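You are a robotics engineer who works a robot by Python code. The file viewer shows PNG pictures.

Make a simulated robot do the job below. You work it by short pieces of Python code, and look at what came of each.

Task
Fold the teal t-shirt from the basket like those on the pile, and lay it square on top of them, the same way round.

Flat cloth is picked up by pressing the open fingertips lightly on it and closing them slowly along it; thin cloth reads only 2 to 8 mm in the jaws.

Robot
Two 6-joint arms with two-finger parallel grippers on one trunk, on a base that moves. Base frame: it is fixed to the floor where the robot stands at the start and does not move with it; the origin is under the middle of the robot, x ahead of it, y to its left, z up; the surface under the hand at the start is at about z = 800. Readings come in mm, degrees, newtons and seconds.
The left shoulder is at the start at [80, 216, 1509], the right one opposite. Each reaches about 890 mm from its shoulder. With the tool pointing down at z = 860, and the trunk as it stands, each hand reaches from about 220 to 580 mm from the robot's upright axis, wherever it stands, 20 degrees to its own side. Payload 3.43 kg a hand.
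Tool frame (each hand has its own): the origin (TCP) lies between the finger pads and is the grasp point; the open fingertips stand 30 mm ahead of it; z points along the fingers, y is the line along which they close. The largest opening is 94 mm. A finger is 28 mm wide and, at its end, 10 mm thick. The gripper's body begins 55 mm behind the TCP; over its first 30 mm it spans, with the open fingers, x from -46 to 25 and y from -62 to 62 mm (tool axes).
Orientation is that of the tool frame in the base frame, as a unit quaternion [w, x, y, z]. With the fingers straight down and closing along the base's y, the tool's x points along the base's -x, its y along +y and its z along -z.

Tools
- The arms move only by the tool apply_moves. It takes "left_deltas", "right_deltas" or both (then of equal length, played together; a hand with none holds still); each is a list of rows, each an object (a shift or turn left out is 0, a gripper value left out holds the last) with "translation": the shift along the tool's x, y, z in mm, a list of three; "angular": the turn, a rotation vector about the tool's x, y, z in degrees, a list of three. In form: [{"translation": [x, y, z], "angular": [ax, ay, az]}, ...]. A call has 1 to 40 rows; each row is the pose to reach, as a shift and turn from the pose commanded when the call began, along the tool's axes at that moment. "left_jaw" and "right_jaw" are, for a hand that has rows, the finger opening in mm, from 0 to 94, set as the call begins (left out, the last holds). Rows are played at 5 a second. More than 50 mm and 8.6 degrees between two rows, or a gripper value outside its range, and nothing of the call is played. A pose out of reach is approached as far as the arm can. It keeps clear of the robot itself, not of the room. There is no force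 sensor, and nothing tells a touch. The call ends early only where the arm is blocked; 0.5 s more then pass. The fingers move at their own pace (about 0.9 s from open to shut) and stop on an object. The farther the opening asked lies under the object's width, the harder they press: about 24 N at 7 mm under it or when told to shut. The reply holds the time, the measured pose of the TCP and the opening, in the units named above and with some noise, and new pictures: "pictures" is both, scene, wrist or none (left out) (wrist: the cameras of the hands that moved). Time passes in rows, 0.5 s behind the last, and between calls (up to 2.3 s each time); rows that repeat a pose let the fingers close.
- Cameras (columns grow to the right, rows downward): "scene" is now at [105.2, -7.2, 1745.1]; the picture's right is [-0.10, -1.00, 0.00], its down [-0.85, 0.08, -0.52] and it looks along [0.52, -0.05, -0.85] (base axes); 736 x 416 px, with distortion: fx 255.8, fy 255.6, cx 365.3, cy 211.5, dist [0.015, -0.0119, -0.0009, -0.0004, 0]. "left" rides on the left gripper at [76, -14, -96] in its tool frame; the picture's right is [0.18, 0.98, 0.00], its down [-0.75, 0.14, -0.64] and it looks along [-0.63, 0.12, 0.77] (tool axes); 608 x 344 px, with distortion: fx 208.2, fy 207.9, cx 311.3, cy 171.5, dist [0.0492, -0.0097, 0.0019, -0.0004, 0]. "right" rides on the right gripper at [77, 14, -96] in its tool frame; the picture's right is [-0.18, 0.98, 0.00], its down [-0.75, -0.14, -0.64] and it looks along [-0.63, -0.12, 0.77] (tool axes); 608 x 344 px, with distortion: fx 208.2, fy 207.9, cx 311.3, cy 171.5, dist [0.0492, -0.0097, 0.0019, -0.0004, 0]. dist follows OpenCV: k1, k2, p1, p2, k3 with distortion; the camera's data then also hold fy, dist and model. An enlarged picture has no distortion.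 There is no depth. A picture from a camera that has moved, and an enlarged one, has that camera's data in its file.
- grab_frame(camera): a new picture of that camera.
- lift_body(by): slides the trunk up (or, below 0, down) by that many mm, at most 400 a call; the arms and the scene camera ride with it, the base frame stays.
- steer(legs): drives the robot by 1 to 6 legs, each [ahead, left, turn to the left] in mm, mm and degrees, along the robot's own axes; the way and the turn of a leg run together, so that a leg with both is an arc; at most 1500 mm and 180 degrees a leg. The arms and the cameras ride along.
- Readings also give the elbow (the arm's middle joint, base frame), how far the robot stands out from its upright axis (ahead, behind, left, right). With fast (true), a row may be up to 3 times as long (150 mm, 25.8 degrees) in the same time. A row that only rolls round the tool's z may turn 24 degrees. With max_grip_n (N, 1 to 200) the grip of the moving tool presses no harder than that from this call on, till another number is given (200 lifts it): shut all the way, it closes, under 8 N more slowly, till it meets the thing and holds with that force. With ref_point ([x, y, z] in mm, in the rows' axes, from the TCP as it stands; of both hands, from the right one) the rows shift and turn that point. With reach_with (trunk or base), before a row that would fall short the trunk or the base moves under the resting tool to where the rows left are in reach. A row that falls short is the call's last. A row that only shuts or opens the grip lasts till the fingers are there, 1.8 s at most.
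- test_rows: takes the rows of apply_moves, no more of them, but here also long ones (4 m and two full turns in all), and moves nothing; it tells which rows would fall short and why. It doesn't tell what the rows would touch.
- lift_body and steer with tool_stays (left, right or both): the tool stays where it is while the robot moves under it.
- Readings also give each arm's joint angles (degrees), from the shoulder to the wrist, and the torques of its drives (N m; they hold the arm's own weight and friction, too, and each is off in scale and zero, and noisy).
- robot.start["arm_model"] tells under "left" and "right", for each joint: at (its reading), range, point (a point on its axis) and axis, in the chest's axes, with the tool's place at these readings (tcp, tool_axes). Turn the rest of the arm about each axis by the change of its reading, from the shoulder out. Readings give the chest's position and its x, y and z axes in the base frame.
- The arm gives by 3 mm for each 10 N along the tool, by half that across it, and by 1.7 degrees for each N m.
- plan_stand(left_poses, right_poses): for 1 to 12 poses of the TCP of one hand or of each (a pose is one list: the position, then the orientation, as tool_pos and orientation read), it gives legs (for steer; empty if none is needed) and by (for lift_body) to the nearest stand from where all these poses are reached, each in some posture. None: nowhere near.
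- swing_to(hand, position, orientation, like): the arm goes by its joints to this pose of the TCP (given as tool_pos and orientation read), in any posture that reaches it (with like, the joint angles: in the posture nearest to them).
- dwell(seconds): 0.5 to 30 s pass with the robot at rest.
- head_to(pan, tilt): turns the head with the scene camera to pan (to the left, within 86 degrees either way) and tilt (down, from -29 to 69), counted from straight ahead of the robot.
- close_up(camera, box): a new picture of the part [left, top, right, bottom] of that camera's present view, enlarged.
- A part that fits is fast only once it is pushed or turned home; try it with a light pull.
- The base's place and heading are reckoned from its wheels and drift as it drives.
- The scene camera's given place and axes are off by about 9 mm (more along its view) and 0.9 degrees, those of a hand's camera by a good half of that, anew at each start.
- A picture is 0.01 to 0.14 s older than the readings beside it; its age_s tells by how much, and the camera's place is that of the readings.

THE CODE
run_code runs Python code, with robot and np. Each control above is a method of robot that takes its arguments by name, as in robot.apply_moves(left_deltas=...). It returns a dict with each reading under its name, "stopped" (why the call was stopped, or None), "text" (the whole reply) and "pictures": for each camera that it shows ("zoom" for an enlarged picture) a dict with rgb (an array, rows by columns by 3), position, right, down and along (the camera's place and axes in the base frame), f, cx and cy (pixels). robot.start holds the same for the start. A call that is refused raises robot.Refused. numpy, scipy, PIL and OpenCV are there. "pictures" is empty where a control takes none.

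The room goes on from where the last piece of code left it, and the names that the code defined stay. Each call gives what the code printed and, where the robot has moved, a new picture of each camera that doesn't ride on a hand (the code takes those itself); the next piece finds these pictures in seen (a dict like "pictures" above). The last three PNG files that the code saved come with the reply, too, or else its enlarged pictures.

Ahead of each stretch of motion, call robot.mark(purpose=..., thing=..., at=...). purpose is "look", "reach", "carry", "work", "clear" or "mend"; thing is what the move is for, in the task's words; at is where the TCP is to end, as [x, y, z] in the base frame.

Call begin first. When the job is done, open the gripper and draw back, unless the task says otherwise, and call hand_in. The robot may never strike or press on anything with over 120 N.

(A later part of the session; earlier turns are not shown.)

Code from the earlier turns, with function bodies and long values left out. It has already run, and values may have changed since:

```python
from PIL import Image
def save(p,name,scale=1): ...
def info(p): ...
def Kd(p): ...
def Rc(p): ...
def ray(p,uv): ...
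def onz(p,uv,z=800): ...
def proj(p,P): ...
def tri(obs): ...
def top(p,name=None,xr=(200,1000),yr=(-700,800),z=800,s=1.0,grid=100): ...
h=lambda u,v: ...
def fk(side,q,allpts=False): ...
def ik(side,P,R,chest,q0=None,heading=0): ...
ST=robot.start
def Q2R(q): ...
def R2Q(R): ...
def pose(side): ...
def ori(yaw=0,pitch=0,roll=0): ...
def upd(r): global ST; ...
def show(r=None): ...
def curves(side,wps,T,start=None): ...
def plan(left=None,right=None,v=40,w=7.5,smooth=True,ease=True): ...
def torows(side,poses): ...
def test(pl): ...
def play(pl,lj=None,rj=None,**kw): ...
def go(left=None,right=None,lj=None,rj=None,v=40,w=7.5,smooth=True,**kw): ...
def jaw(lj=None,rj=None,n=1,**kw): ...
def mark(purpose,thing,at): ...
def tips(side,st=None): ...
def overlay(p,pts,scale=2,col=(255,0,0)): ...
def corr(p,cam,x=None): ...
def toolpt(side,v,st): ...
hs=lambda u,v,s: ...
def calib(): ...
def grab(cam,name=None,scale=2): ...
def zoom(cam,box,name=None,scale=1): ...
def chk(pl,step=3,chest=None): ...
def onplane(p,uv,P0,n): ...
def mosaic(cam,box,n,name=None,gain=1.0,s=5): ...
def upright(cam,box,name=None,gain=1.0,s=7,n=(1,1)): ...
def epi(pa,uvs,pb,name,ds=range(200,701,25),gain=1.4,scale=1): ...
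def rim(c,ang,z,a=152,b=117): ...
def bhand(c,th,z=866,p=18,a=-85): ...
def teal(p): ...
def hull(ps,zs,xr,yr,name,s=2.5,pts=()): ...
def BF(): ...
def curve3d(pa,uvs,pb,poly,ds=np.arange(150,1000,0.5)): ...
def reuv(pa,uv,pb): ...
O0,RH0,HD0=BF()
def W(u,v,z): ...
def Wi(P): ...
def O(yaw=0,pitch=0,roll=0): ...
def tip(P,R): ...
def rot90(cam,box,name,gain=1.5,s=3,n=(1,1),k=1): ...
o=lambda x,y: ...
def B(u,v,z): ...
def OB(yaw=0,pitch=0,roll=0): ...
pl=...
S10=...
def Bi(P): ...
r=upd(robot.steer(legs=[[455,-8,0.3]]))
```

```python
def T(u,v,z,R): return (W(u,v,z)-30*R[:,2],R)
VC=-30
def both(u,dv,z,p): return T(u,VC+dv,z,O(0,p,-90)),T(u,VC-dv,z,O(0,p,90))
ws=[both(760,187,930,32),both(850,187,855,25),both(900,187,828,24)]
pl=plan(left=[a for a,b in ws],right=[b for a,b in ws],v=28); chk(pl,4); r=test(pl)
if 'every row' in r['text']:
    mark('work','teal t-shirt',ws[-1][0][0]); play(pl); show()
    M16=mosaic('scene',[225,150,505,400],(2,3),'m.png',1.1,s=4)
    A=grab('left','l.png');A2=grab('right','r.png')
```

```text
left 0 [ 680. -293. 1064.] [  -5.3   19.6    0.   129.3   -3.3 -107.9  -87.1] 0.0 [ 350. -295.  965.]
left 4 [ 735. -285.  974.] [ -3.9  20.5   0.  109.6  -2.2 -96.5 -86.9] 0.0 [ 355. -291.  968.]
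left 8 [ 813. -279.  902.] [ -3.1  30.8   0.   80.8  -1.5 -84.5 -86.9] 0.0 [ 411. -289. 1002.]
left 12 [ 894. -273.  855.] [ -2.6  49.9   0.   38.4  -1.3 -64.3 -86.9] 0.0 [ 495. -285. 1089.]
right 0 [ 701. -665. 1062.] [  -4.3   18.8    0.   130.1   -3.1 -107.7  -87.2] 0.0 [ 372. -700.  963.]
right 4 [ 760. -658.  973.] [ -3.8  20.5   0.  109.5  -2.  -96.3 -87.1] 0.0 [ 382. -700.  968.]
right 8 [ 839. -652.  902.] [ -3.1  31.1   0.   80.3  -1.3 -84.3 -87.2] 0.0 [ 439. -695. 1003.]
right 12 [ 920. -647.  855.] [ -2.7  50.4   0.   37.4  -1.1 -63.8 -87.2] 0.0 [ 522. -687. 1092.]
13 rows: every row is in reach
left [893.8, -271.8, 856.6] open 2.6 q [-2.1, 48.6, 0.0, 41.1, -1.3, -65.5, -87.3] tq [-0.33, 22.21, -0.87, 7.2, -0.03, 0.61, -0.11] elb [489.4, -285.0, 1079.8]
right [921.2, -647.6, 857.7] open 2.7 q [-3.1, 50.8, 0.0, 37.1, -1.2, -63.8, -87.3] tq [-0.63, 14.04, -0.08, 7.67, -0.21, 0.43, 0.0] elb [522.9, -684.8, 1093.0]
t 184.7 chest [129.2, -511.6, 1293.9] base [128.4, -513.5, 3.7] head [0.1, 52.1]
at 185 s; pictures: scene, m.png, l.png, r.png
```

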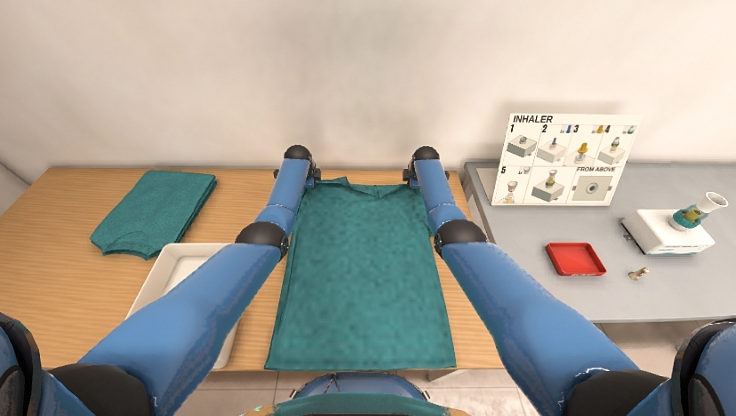

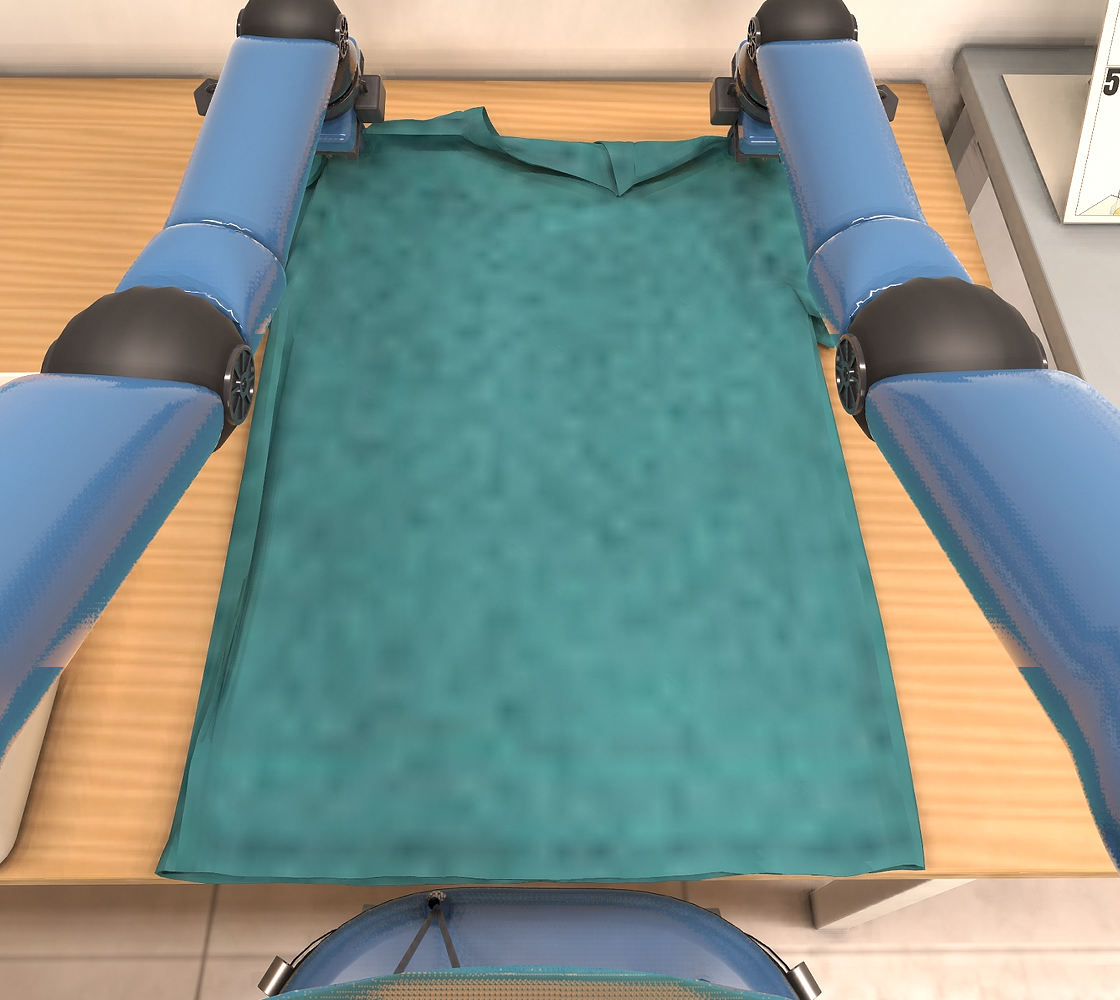

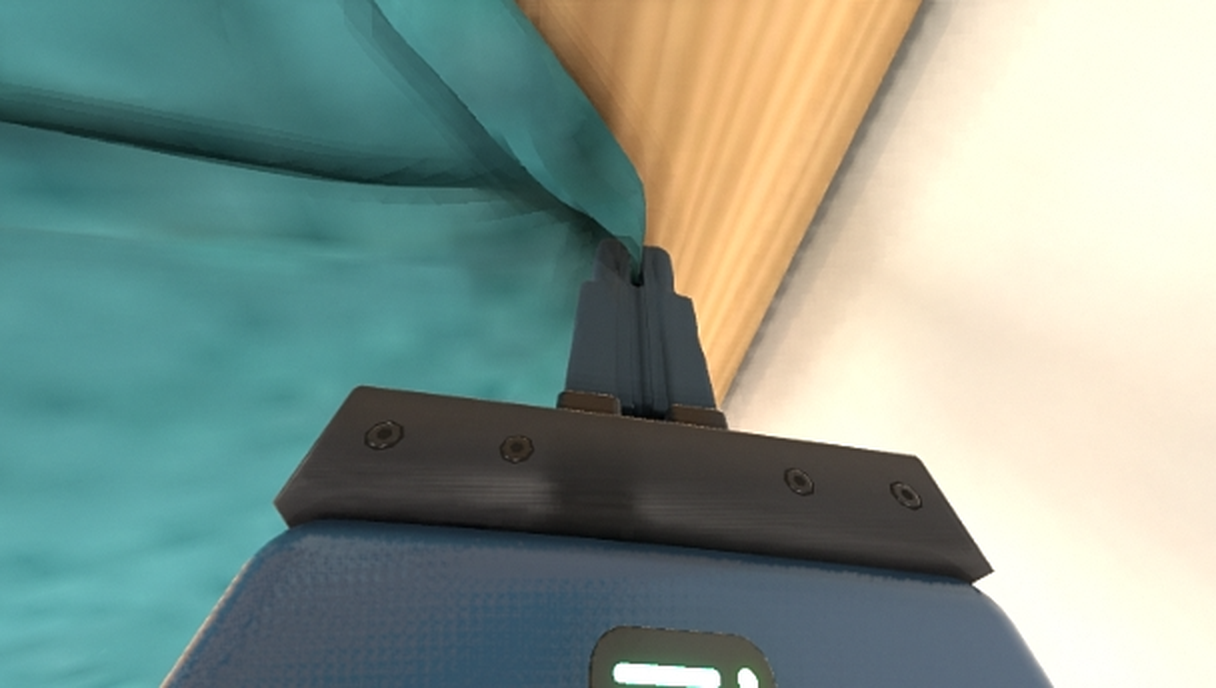

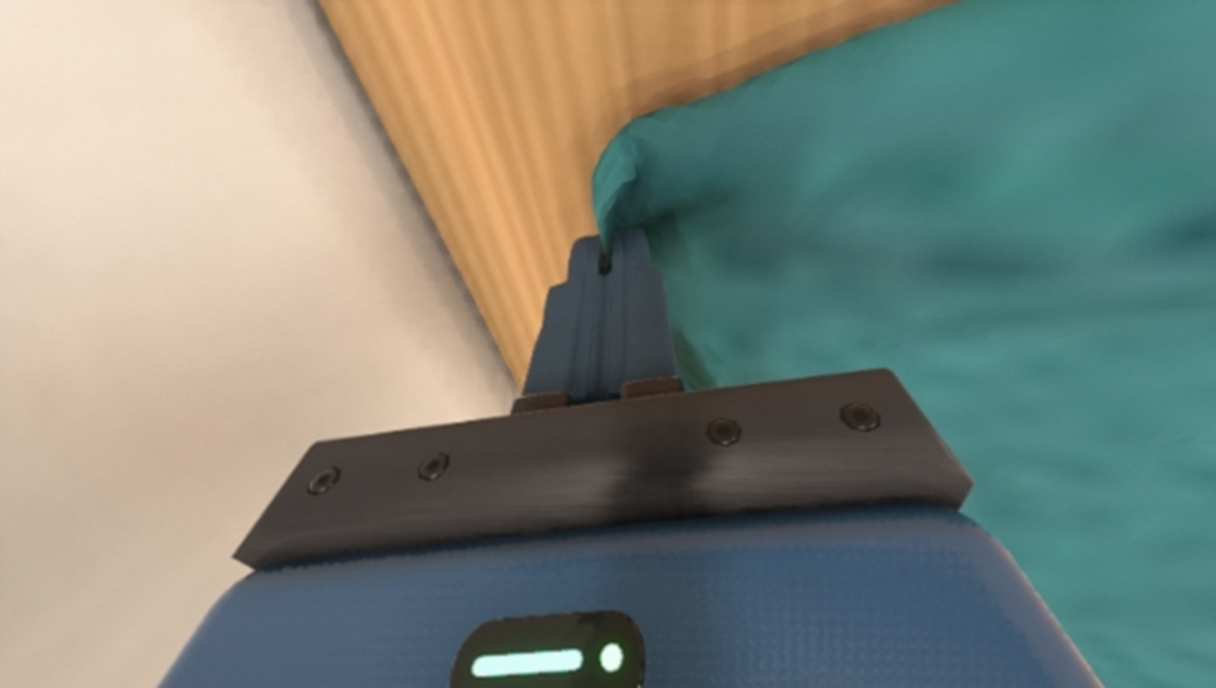

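```python
mark('clear','teal t-shirt',W(640,VC+370,1010))
jaw(lj=20,rj=20)
ws=[both(922,187,836,30),both(932,187,870,36)]
Lp=[a for a,b in ws]+[T(800,VC+290,960,O(15,30,-55)),T(660,VC+370,985,O(25,22,-25))]
Rp=[b for a,b in ws]+[T(790,VC-280,960,O(-15,30,55)),T(650,VC-360,985,O(-25,22,25))]
pl=plan(left=Lp,right=Rp,v=[15,25,42,42],w=8); chk(pl,5); r=test(pl)
if 'every row' in r['text']:
    play(pl); show()
    M16=mosaic('scene',[215,150,515,400],(2,3),'m.png',1.1,s=4)
```

```text
left 0 [ 902. -273.  857.] [ -2.6  50.4   0.   37.4  -1.5 -62.  -86.9] 0.0 [ 498. -285. 1091.]
left 5 [ 879. -242.  945.] [ -1.   40.1   0.   69.9  -4.9 -76.4 -66.2] 0.0 [ 457. -279. 1041.]
left 10 [ 744. -159.  998.] [   8.    29.2    0.   102.4   -5.3 -104.3  -37.6] 0.0 [ 400. -249.  996.]
left 13 [ 659. -118. 1012.] [  15.2   23.5    0.   116.    -4.1 -115.   -21.4] 8.0 [ 364. -233.  977.]
left 14 [ 645. -112. 1013.] [  16.7   21.8    0.   118.4   -3.7 -115.   -18.8] 13.9 [ 353. -232.  971.]
right 0 [ 929. -646.  857.] [ -2.8  50.9   0.   36.1  -1.3 -61.  -87.1] 0.0 [ 526. -687. 1095.]
right 5 [ 905. -676.  945.] [ -1.6  39.7   0.   70.6  -5.  -76.8 -66.1] 0.0 [ 482. -697. 1039.]
right 10 [ 775. -770.  998.] [   6.7   27.8    0.   104.8   -5.7 -105.4  -37. ] 0.0 [ 425. -732.  991.]
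right 13 [ 697. -822. 1012.] [  14.    21.8    0.   118.4   -4.5 -115.   -20.9] 11.0 [ 389. -752.  971.]
right 14 [ 684. -831. 1013.] [  15.6   20.1    0.   120.7   -4.  -115.   -18.4] 16.6 [ 379. -754.  966.]
15 rows: left hand would fall short: row 14, 15 (row 14: joint 5 at its end (1 is at the shoulder); short by 12.0 mm and 3.0 degrees; the last pose is in reach with the trunk moved by 50.0 mm; with reach_with the robot looks for a place from which the rows are in reach)
right hand would fall short: row 14, 15 (row 14: joint 5 at its end (1 is at the shoulder); short by 22.0 mm and 5.0 degrees; the last pose is in reach with the trunk moved by 50.0 mm; with reach_with the robot looks for a place from which the rows are in reach)
at 186 s; pictures: scene
```

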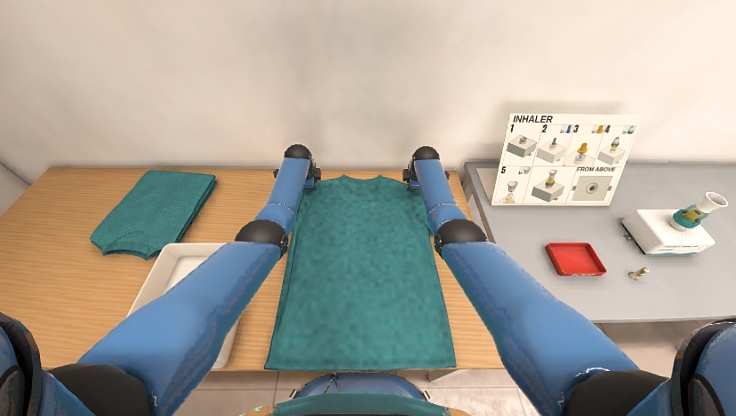

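```python
ws=[both(915,187,842,29),both(915,190,880,34)]
Lp=[a for a,b in ws]+[T(790,VC+330,950,O(15,32,-50)),T(640,VC+440,965,O(28,28,-20))]
Rp=[b for a,b in ws]+[T(760,VC-310,950,O(-15,32,50)),T(620,VC-430,965,O(-28,28,20))]
pl=plan(left=Lp,right=Rp,v=[18,28,45,45],w=8); r=test(pl)
if 'every row' in r['text']:
    play(pl); show()
    M16=mosaic('scene',[215,150,515,400],(2,3),'m.png',1.1,s=4)
def topW(p,name=None,ur=(250,1050),vr=(-480,420),z=803,s=1.3,grid=50,gain=1.0):
    q=dict(p); q['position']=Wi(p['position'])
    for k in('right','down','along'): q[k]=np.array(p[k])@RH0
    q['rgb']=np.clip(p['rgb']*float(gain),0,255).astype(np.uint8)
    return top(q,name,ur,vr,z,s,grid)
topW(M16,'t1.png');
```

```text
16 rows: every row is in reach
left [616.5, -44.8, 986.5] open 19.7 q [26.7, 18.3, 0.0, 118.8, -0.8, -109.0, -18.6] tq [-0.55, 13.15, -0.94, 5.84, 0.02, 0.48, -0.13] elb [323.5, -216.3, 961.2]
right [654.1, -902.0, 990.5] open 19.7 q [25.6, 16.3, 0.0, 122.8, -0.8, -111.2, -18.8] tq [-0.56, 8.18, -0.02, 5.41, -0.01, 0.54, -0.07] elb [349.1, -771.7, 958.0]
t 190.4 chest [129.0, -511.5, 1293.9] base [128.3, -513.5, 3.7] head [0.1, 52.1]
at 190 s; pictures: scene, m.png, t1.png
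```

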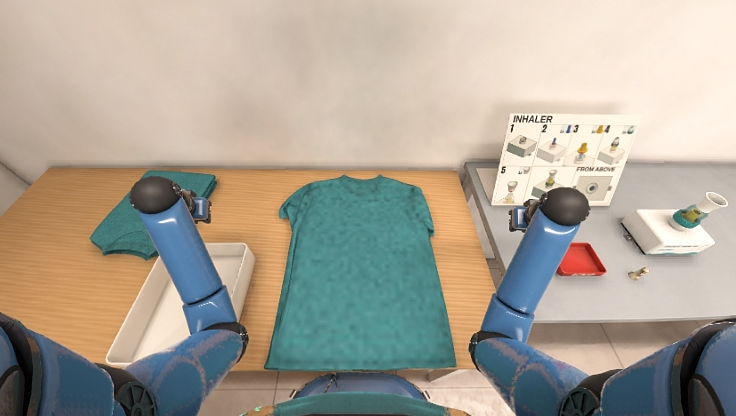

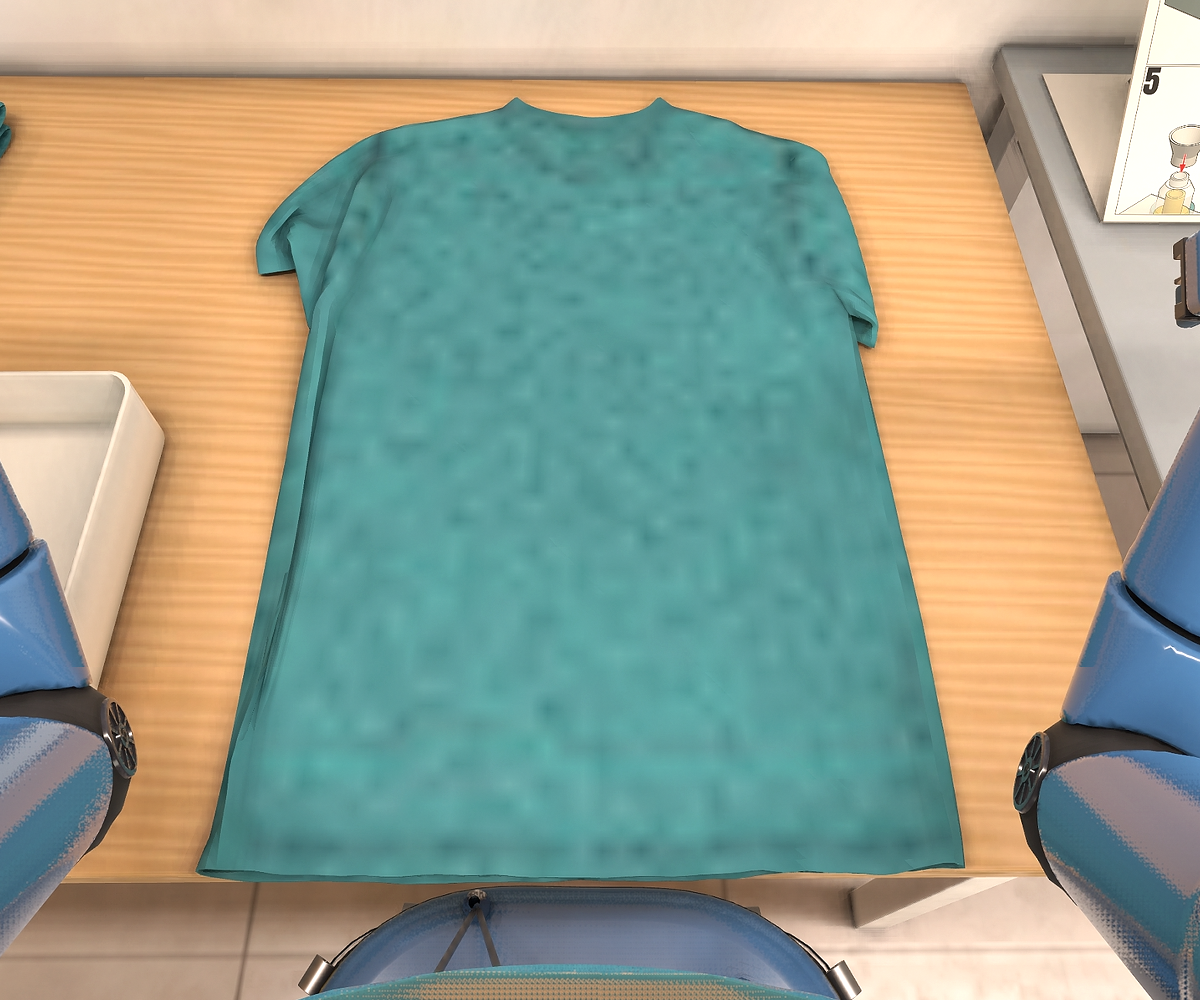

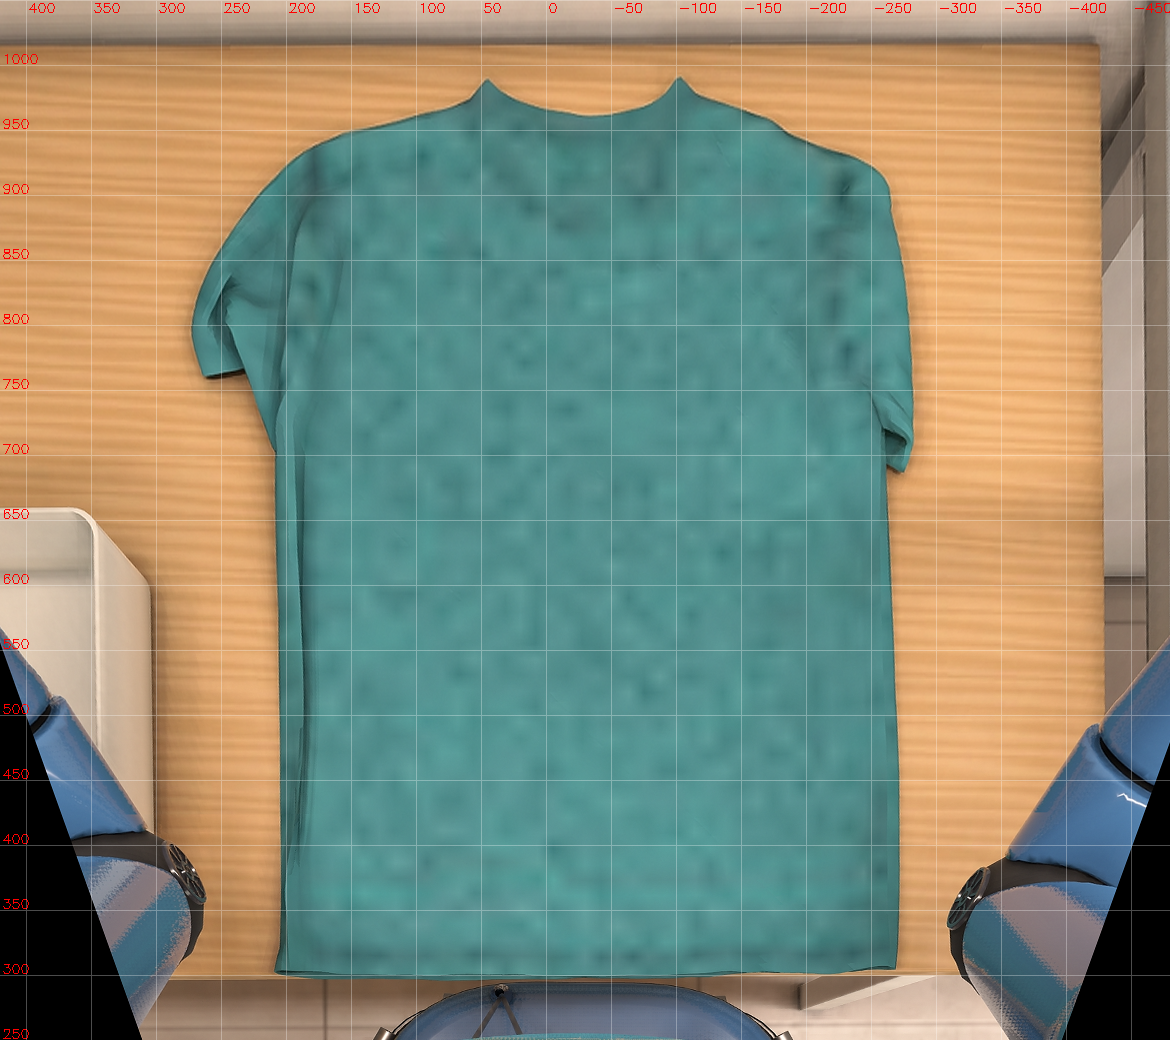

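```python
Zl=mosaic('scene',[265,172,335,252],(1,1),None,1,9); Zr=mosaic('scene',[390,172,460,252],(1,1),None,1,9)
Image.fromarray(np.clip(np.hstack([Zl['rgb'],Zr['rgb']])*1.2,0,255).astype(np.uint8)).save('m.png')
L9=grab('left','l.png');R9=grab('right','r.png')
```

```text
at 190 s; pictures: m.png, l.png, r.png
```

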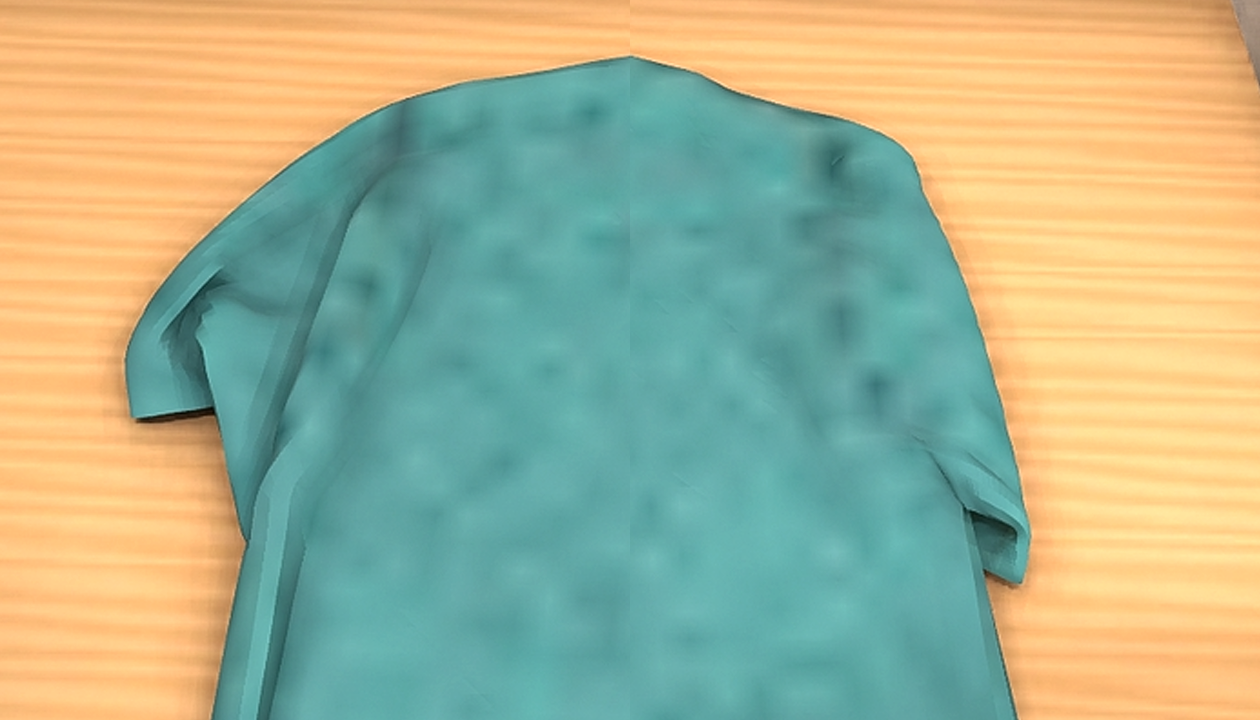

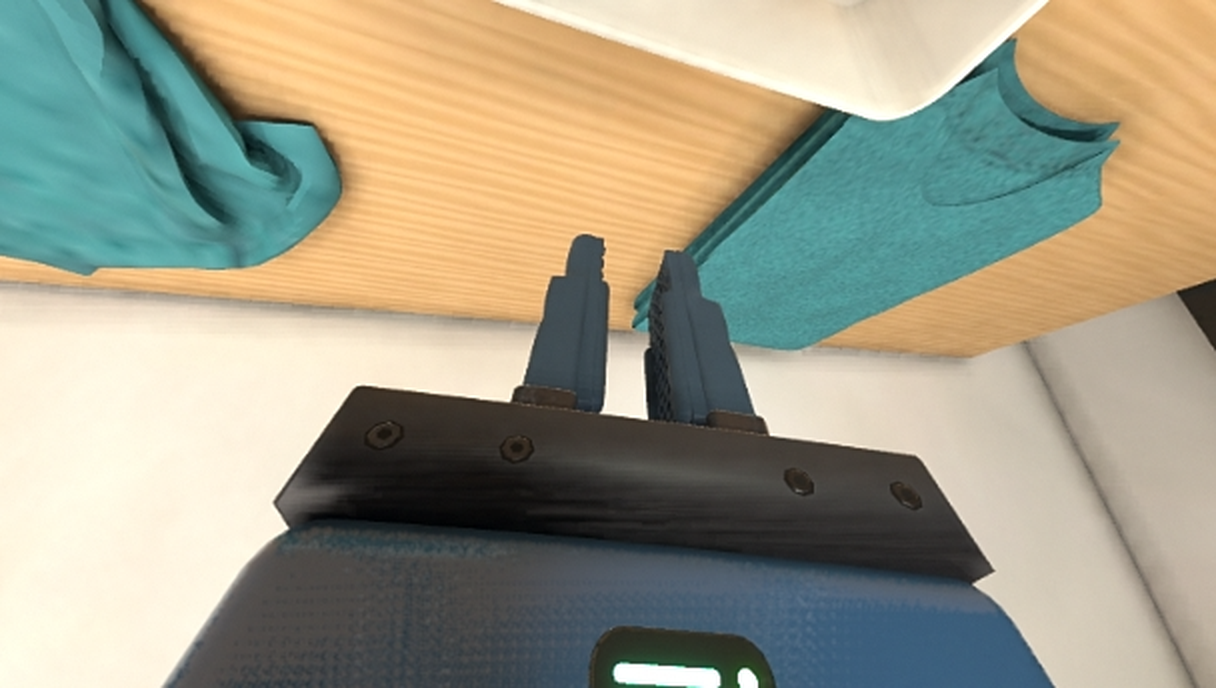

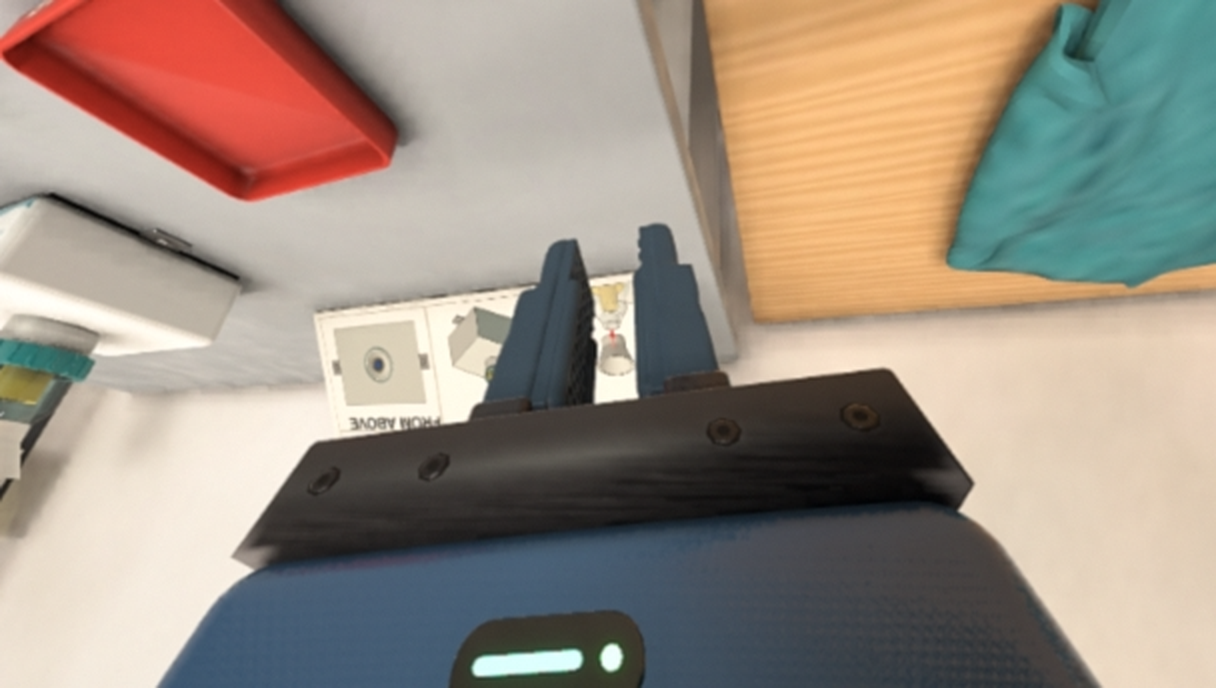

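```python
print('left sleeve corner',[Wi(tri([(Zl,(133,417)),(L9,h(314,124))])[0]).round(1), tri([(Zl,(133,417)),(L9,h(314,124))])[1]])
print('right cuff corner',Wi(tri([(Zr,(1020-630,583)),(R9,h(1060,7))])[0]).round(1))
print('table corner',Wi(tri([(M16,(969,84)),(R9,h(753,323))])[0]).round(1))
print('neck tips',Wi(tri([(M16,(660,98)),(R9,h(1133,287))])[0]).round(1),Wi(tri([(M16,(516,98)),(L9,h(92,274))])[0]).round(1))
pl=plan(right=[T(680,-330,915,O(-10,12,50)),T(697,-283,865,O(0,0,85))],v=35,w=8); chk(pl,4); r=test(pl)
if 'every row' in r['text']:
    mark('reach','teal t-shirt',W(697,-283,830)); play(pl,rj=42); show()
    R10=grab('right','r.png'); topW(R10,'t1.png',ur=(620,800),vr=(-350,-170),s=4.5,grid=20,gain=1.3)
```

```text
left sleeve corner [array([761.1, 263.5, 801.2]), [1.2, 1.2]]
right cuff corner [ 688.9 -275.5  800. ]
table corner [1020.8 -432.7  796.6]
neck tips [ 983.1 -102.2  807.4] [991.1  45.6 798.9]
right 0 [ 660. -889.  987.] [  24.4   16.4    0.   122.1   -0.7 -111.6  -20.9] 0.0 [ 351. -770.  957.]
right 4 [ 700. -804.  960.] [  13.4   20.8    0.   111.7   -0.3 -114.9  -38.3] 0.0 [ 383. -749.  968.]
right 5 [ 707. -788.  953.] [ 1.150e+01  2.180e+01  0.000e+00  1.087e+02 -1.000e-01 -1.150e+02
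 -4.330e+01] 1.8 [ 390. -744.  972.]
right 6 [ 713. -775.  946.] [   9.9   22.9    0.   105.6   -0.  -115.   -48.7] 4.0 [ 396. -741.  975.]
right 7 [ 717. -764.  939.] [   8.8   23.8    0.   102.8    0.4 -115.   -54.5] 4.6 [ 402. -738.  977.]
right 8 [ 722. -754.  931.] [   7.7   24.7    0.    99.9    0.7 -115.   -60.4] 4.5 [ 407. -735.  980.]
right 9 [ 726. -745.  923.] [   6.7   25.7    0.    97.     0.9 -115.   -66.5] 4.3 [ 413. -732.  984.]
right 10 [ 729. -737.  915.] [   5.8   26.7    0.    93.9    0.9 -115.   -72.7] 3.9 [ 418. -729.  987.]
right 11 [ 732. -731.  907.] [   5.    27.7    0.    90.9    0.7 -115.   -79.2] 3.5 [ 424. -726.  991.]
right 12 [ 733. -727.  899.] [   4.4   28.6    0.    87.9    0.3 -115.   -85.9] 2.9 [ 428. -724.  994.]
right 13 [ 734. -725.  895.] [   4.1   29.     0.    86.5    0.  -115.   -89.3] 2.6 [ 430. -723.  995.]
14 rows: right hand would fall short: row 7, 8, 9, 10 (row 7: joint 5 at its end (1 is at the shoulder); short by 8.0 mm and 4.0 degrees; another posture of the arm reaches the last pose; with reach_with the robot looks for a place from which the rows are in reach)
at 190 s; pictures: scene
```

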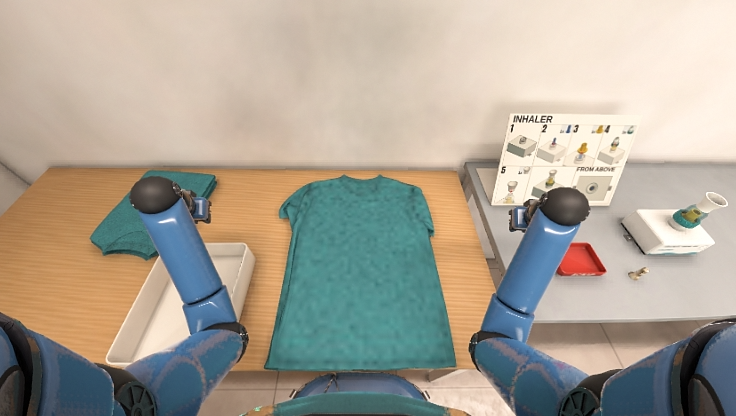

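```python
pl=plan(right=[T(680,-330,915,O(-10,18,50)),T(697,-285,855,O(0,5,88))],v=35,w=8); r=test(pl)
if 'every row' in r['text']:
    mark('reach','teal t-shirt',W(697,-283,830)); play(pl,rj=42); show()
    R10=grab('right','r.png'); topW(R10,'t1.png',ur=(620,800),vr=(-350,-170),s=4.5,grid=20,gain=1.3)
    zoom('right',[240,20,400,150],'z.png',2)
```

```text
14 rows: every row is in reach
left [616.7, -44.8, 986.3] open 19.7 q [26.7, 18.3, 0.0, 118.8, -0.8, -109.0, -18.6] tq [-0.34, 12.87, -0.85, 5.92, 0.07, 0.54, -0.11] elb [323.5, -216.3, 961.2]
right [731.9, -727.7, 884.2] open 41.7 q [4.2, 25.9, 0.0, 89.9, 0.6, -110.8, -92.2] tq [-0.96, 10.0, -0.11, 6.21, -0.06, 0.17, -0.07] elb [411.9, -722.5, 984.2]
t 193.6 chest [129.1, -511.5, 1293.9] base [128.3, -513.5, 3.7] head [0.1, 52.1]
at 194 s; pictures: scene, r.png, t1.png, z.png
```

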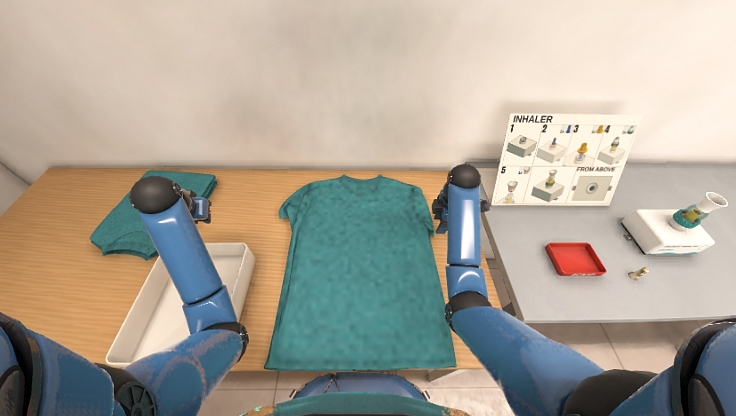

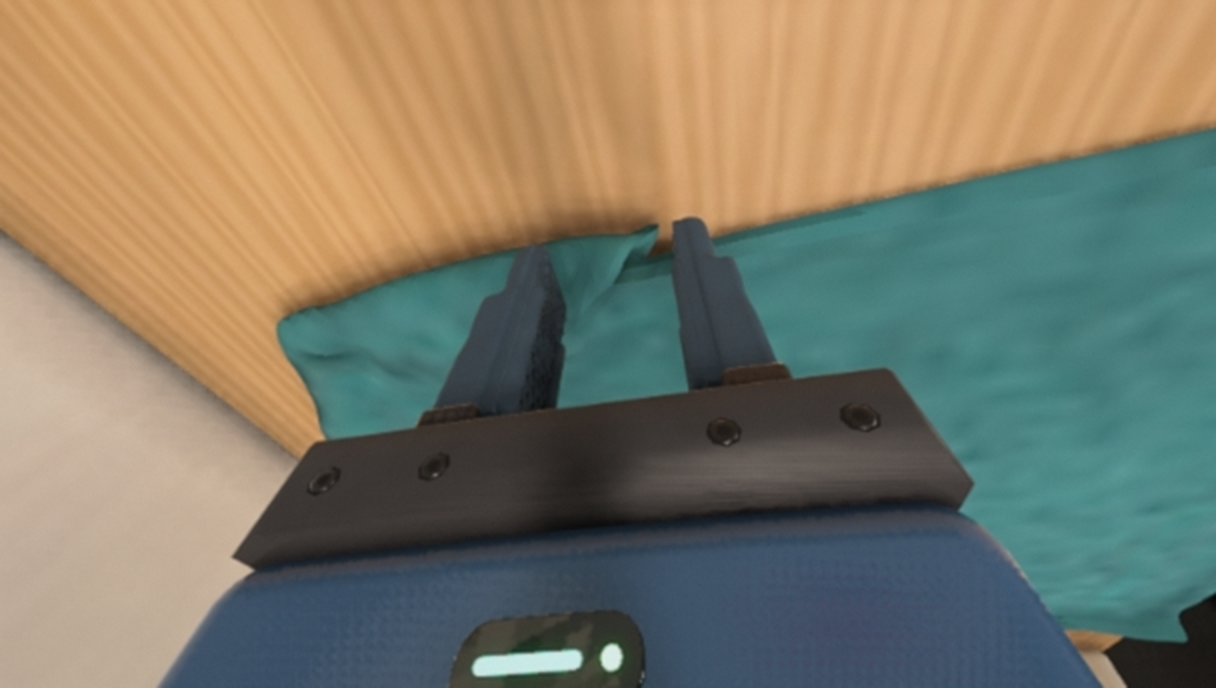

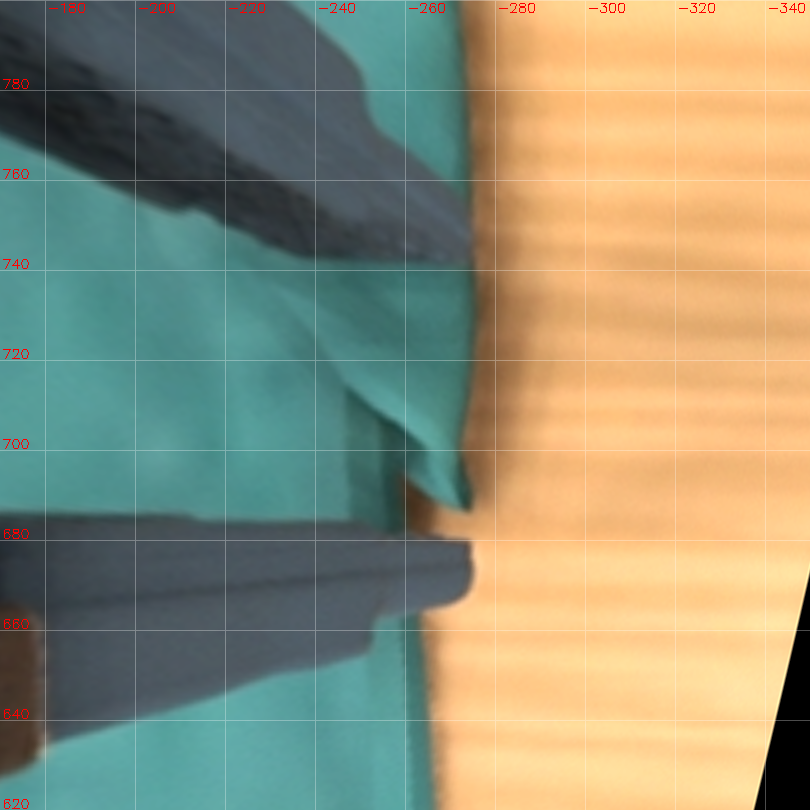

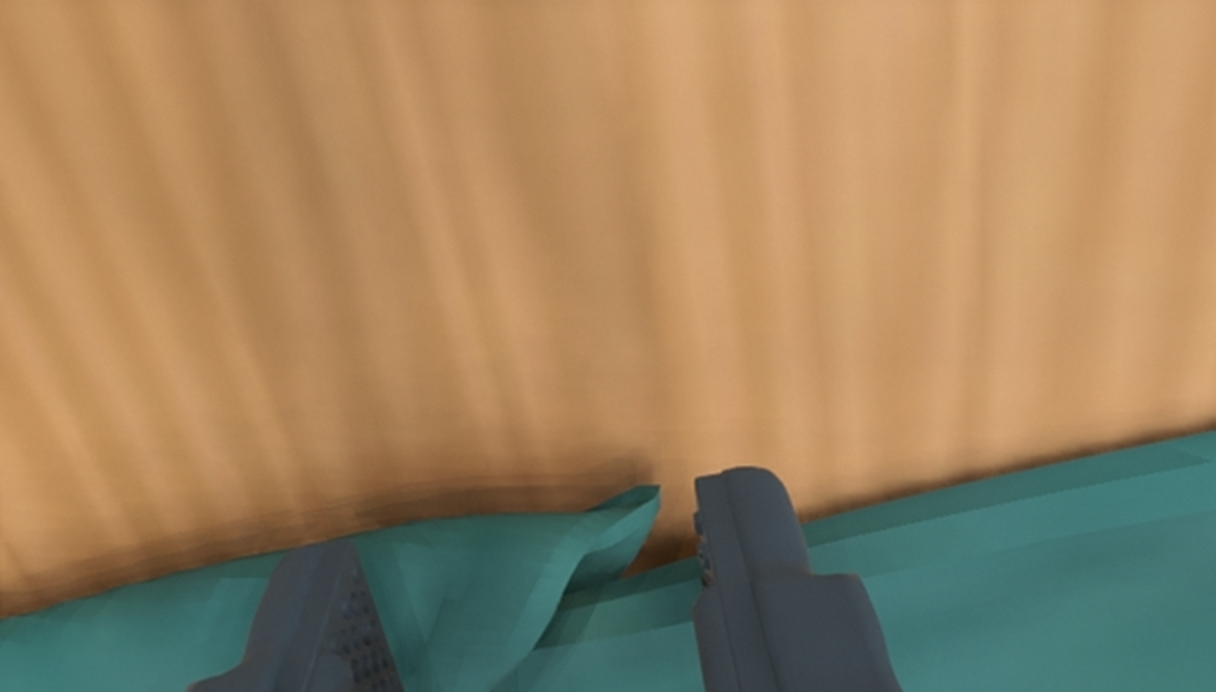

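```python
Rr=O(0,0,90)
def tipW(side): 
    P,R=pose(side); return Wi(tip(P,R)).round(1)
go(right=[T(692,-281,818,Rr),T(692,-281,799,Rr)],v=[22,12],rj=30); show(); print(tipW('right'))
jaw(rj=0); print(tipW('right'),ST['right_opening'])
mark('work','teal t-shirt',W(735,-345,850))
go(right=[T(693,-290,808,Rr),T(698,-312,815,Rr)],v=15); print(tipW('right'),ST['right_opening'])
zoom('right',[220,40,420,190],'z.png',2)
Zr=mosaic('scene',[390,172,460,252],(1,1),'m.png',1.2,9)
```

```text
left [615.5, -42.9, 988.9] open 19.7 q [26.7, 18.2, 0.0, 118.8, -0.8, -109.0, -18.6] tq [-0.39, 12.41, -0.8, 6.05, 0.06, 0.59, -0.11] elb [323.5, -216.3, 961.2]
right [729.0, -723.2, 832.7] open 29.3 q [3.6, 26.0, 0.0, 80.3, -0.1, -105.9, -94.2] tq [-0.01, 7.68, -0.03, 4.47, 0.05, 0.09, -0.04] elb [415.5, -723.4, 983.5]
t 195.0 chest [125.2, -511.1, 1294.3] base [128.3, -513.5, 3.7] head [0.1, 52.1]
[ 692.7 -280.5  802.7]
[ 693.5 -282.5  803.4] 2.7
[ 696.7 -311.7  811. ] 2.4
at 197 s; pictures: scene, z.png, m.png
```

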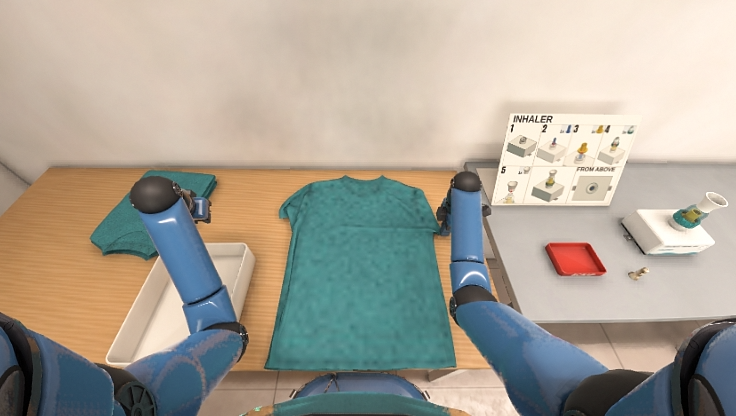

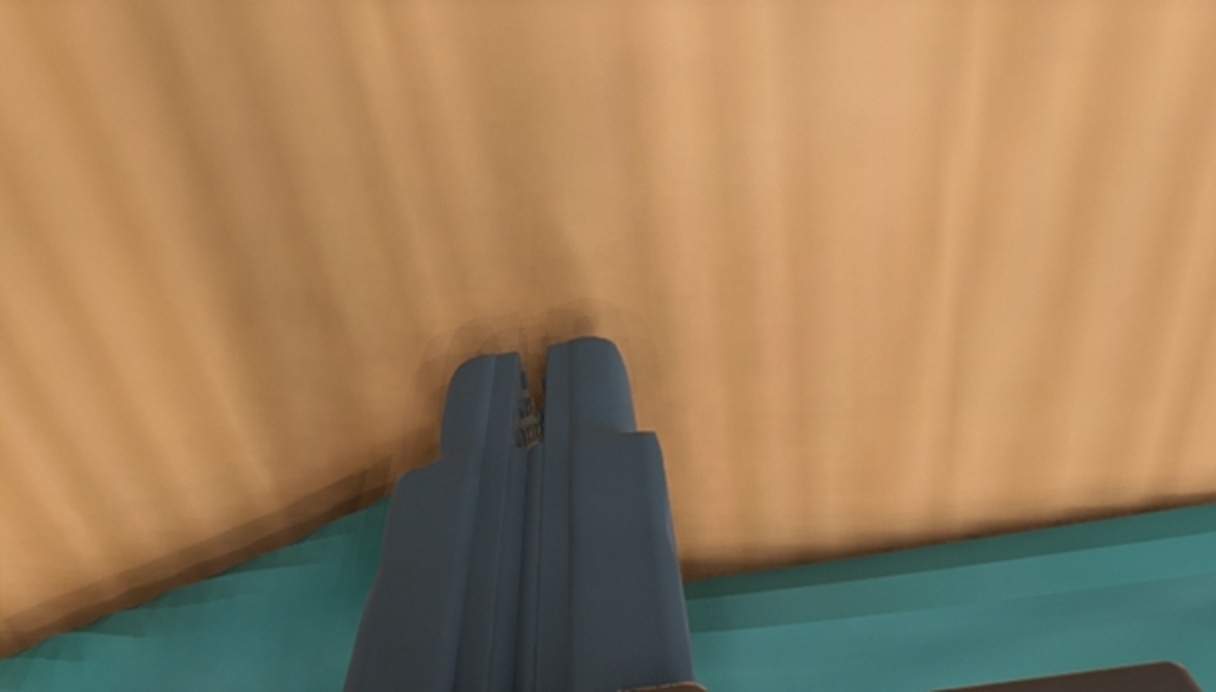

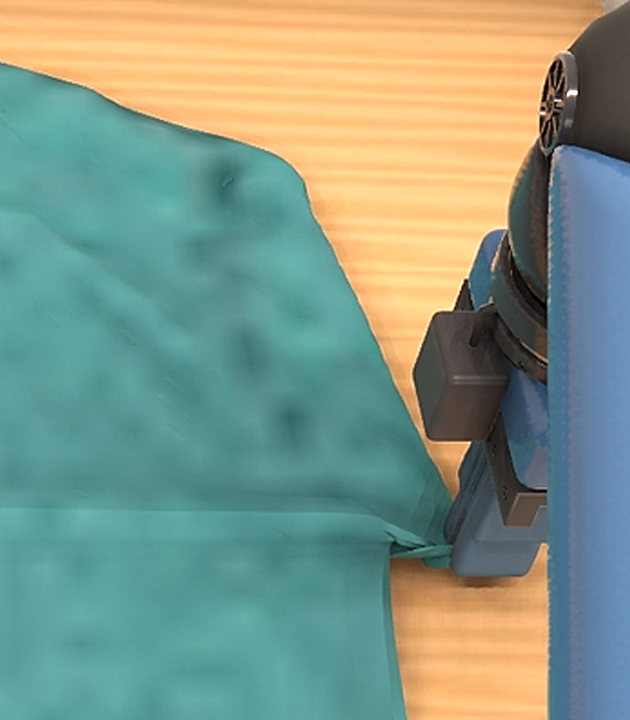

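```python
go(right=[T(720,-328,822,O(0,0,100)),T(755,-332,822,O(0,0,110))],v=18); print(tipW('right'),ST['right_opening'])
M17=mosaic('scene',[265,170,475,290],(2,1),'m.png',1.15,6)
```

```text
[ 755.4 -331.   821. ] 2.4
at 198 s; pictures: scene, m.png
```

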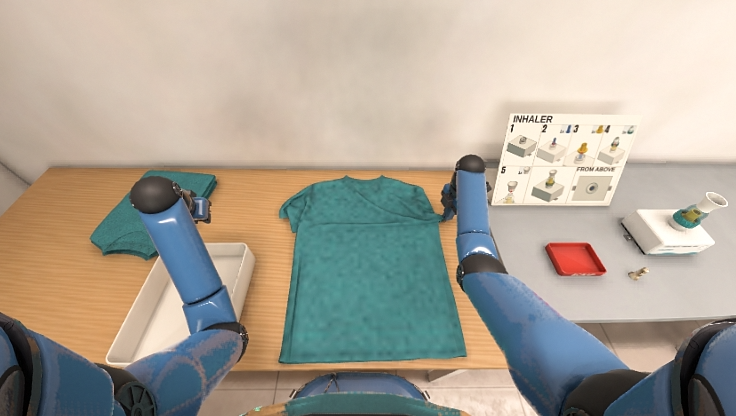

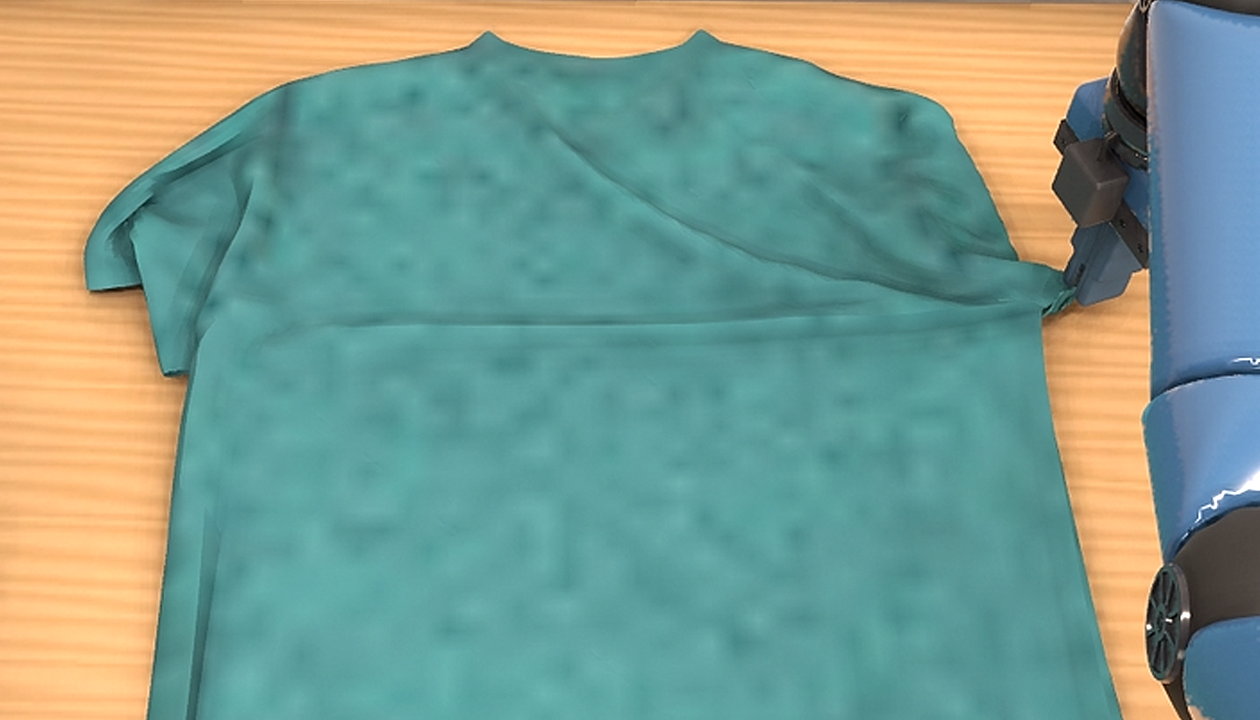

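```python
Zr=mosaic('scene',[420,195,460,235],(1,1),'m.png',1.4,18)
R10=grab('right','r.png')
M18=mosaic('scene',[255,160,495,380],(2,2),None,1.1,4); topW(M18,'t1.png');
```

```text
at 198 s; pictures: m.png, r.png, t1.png
```

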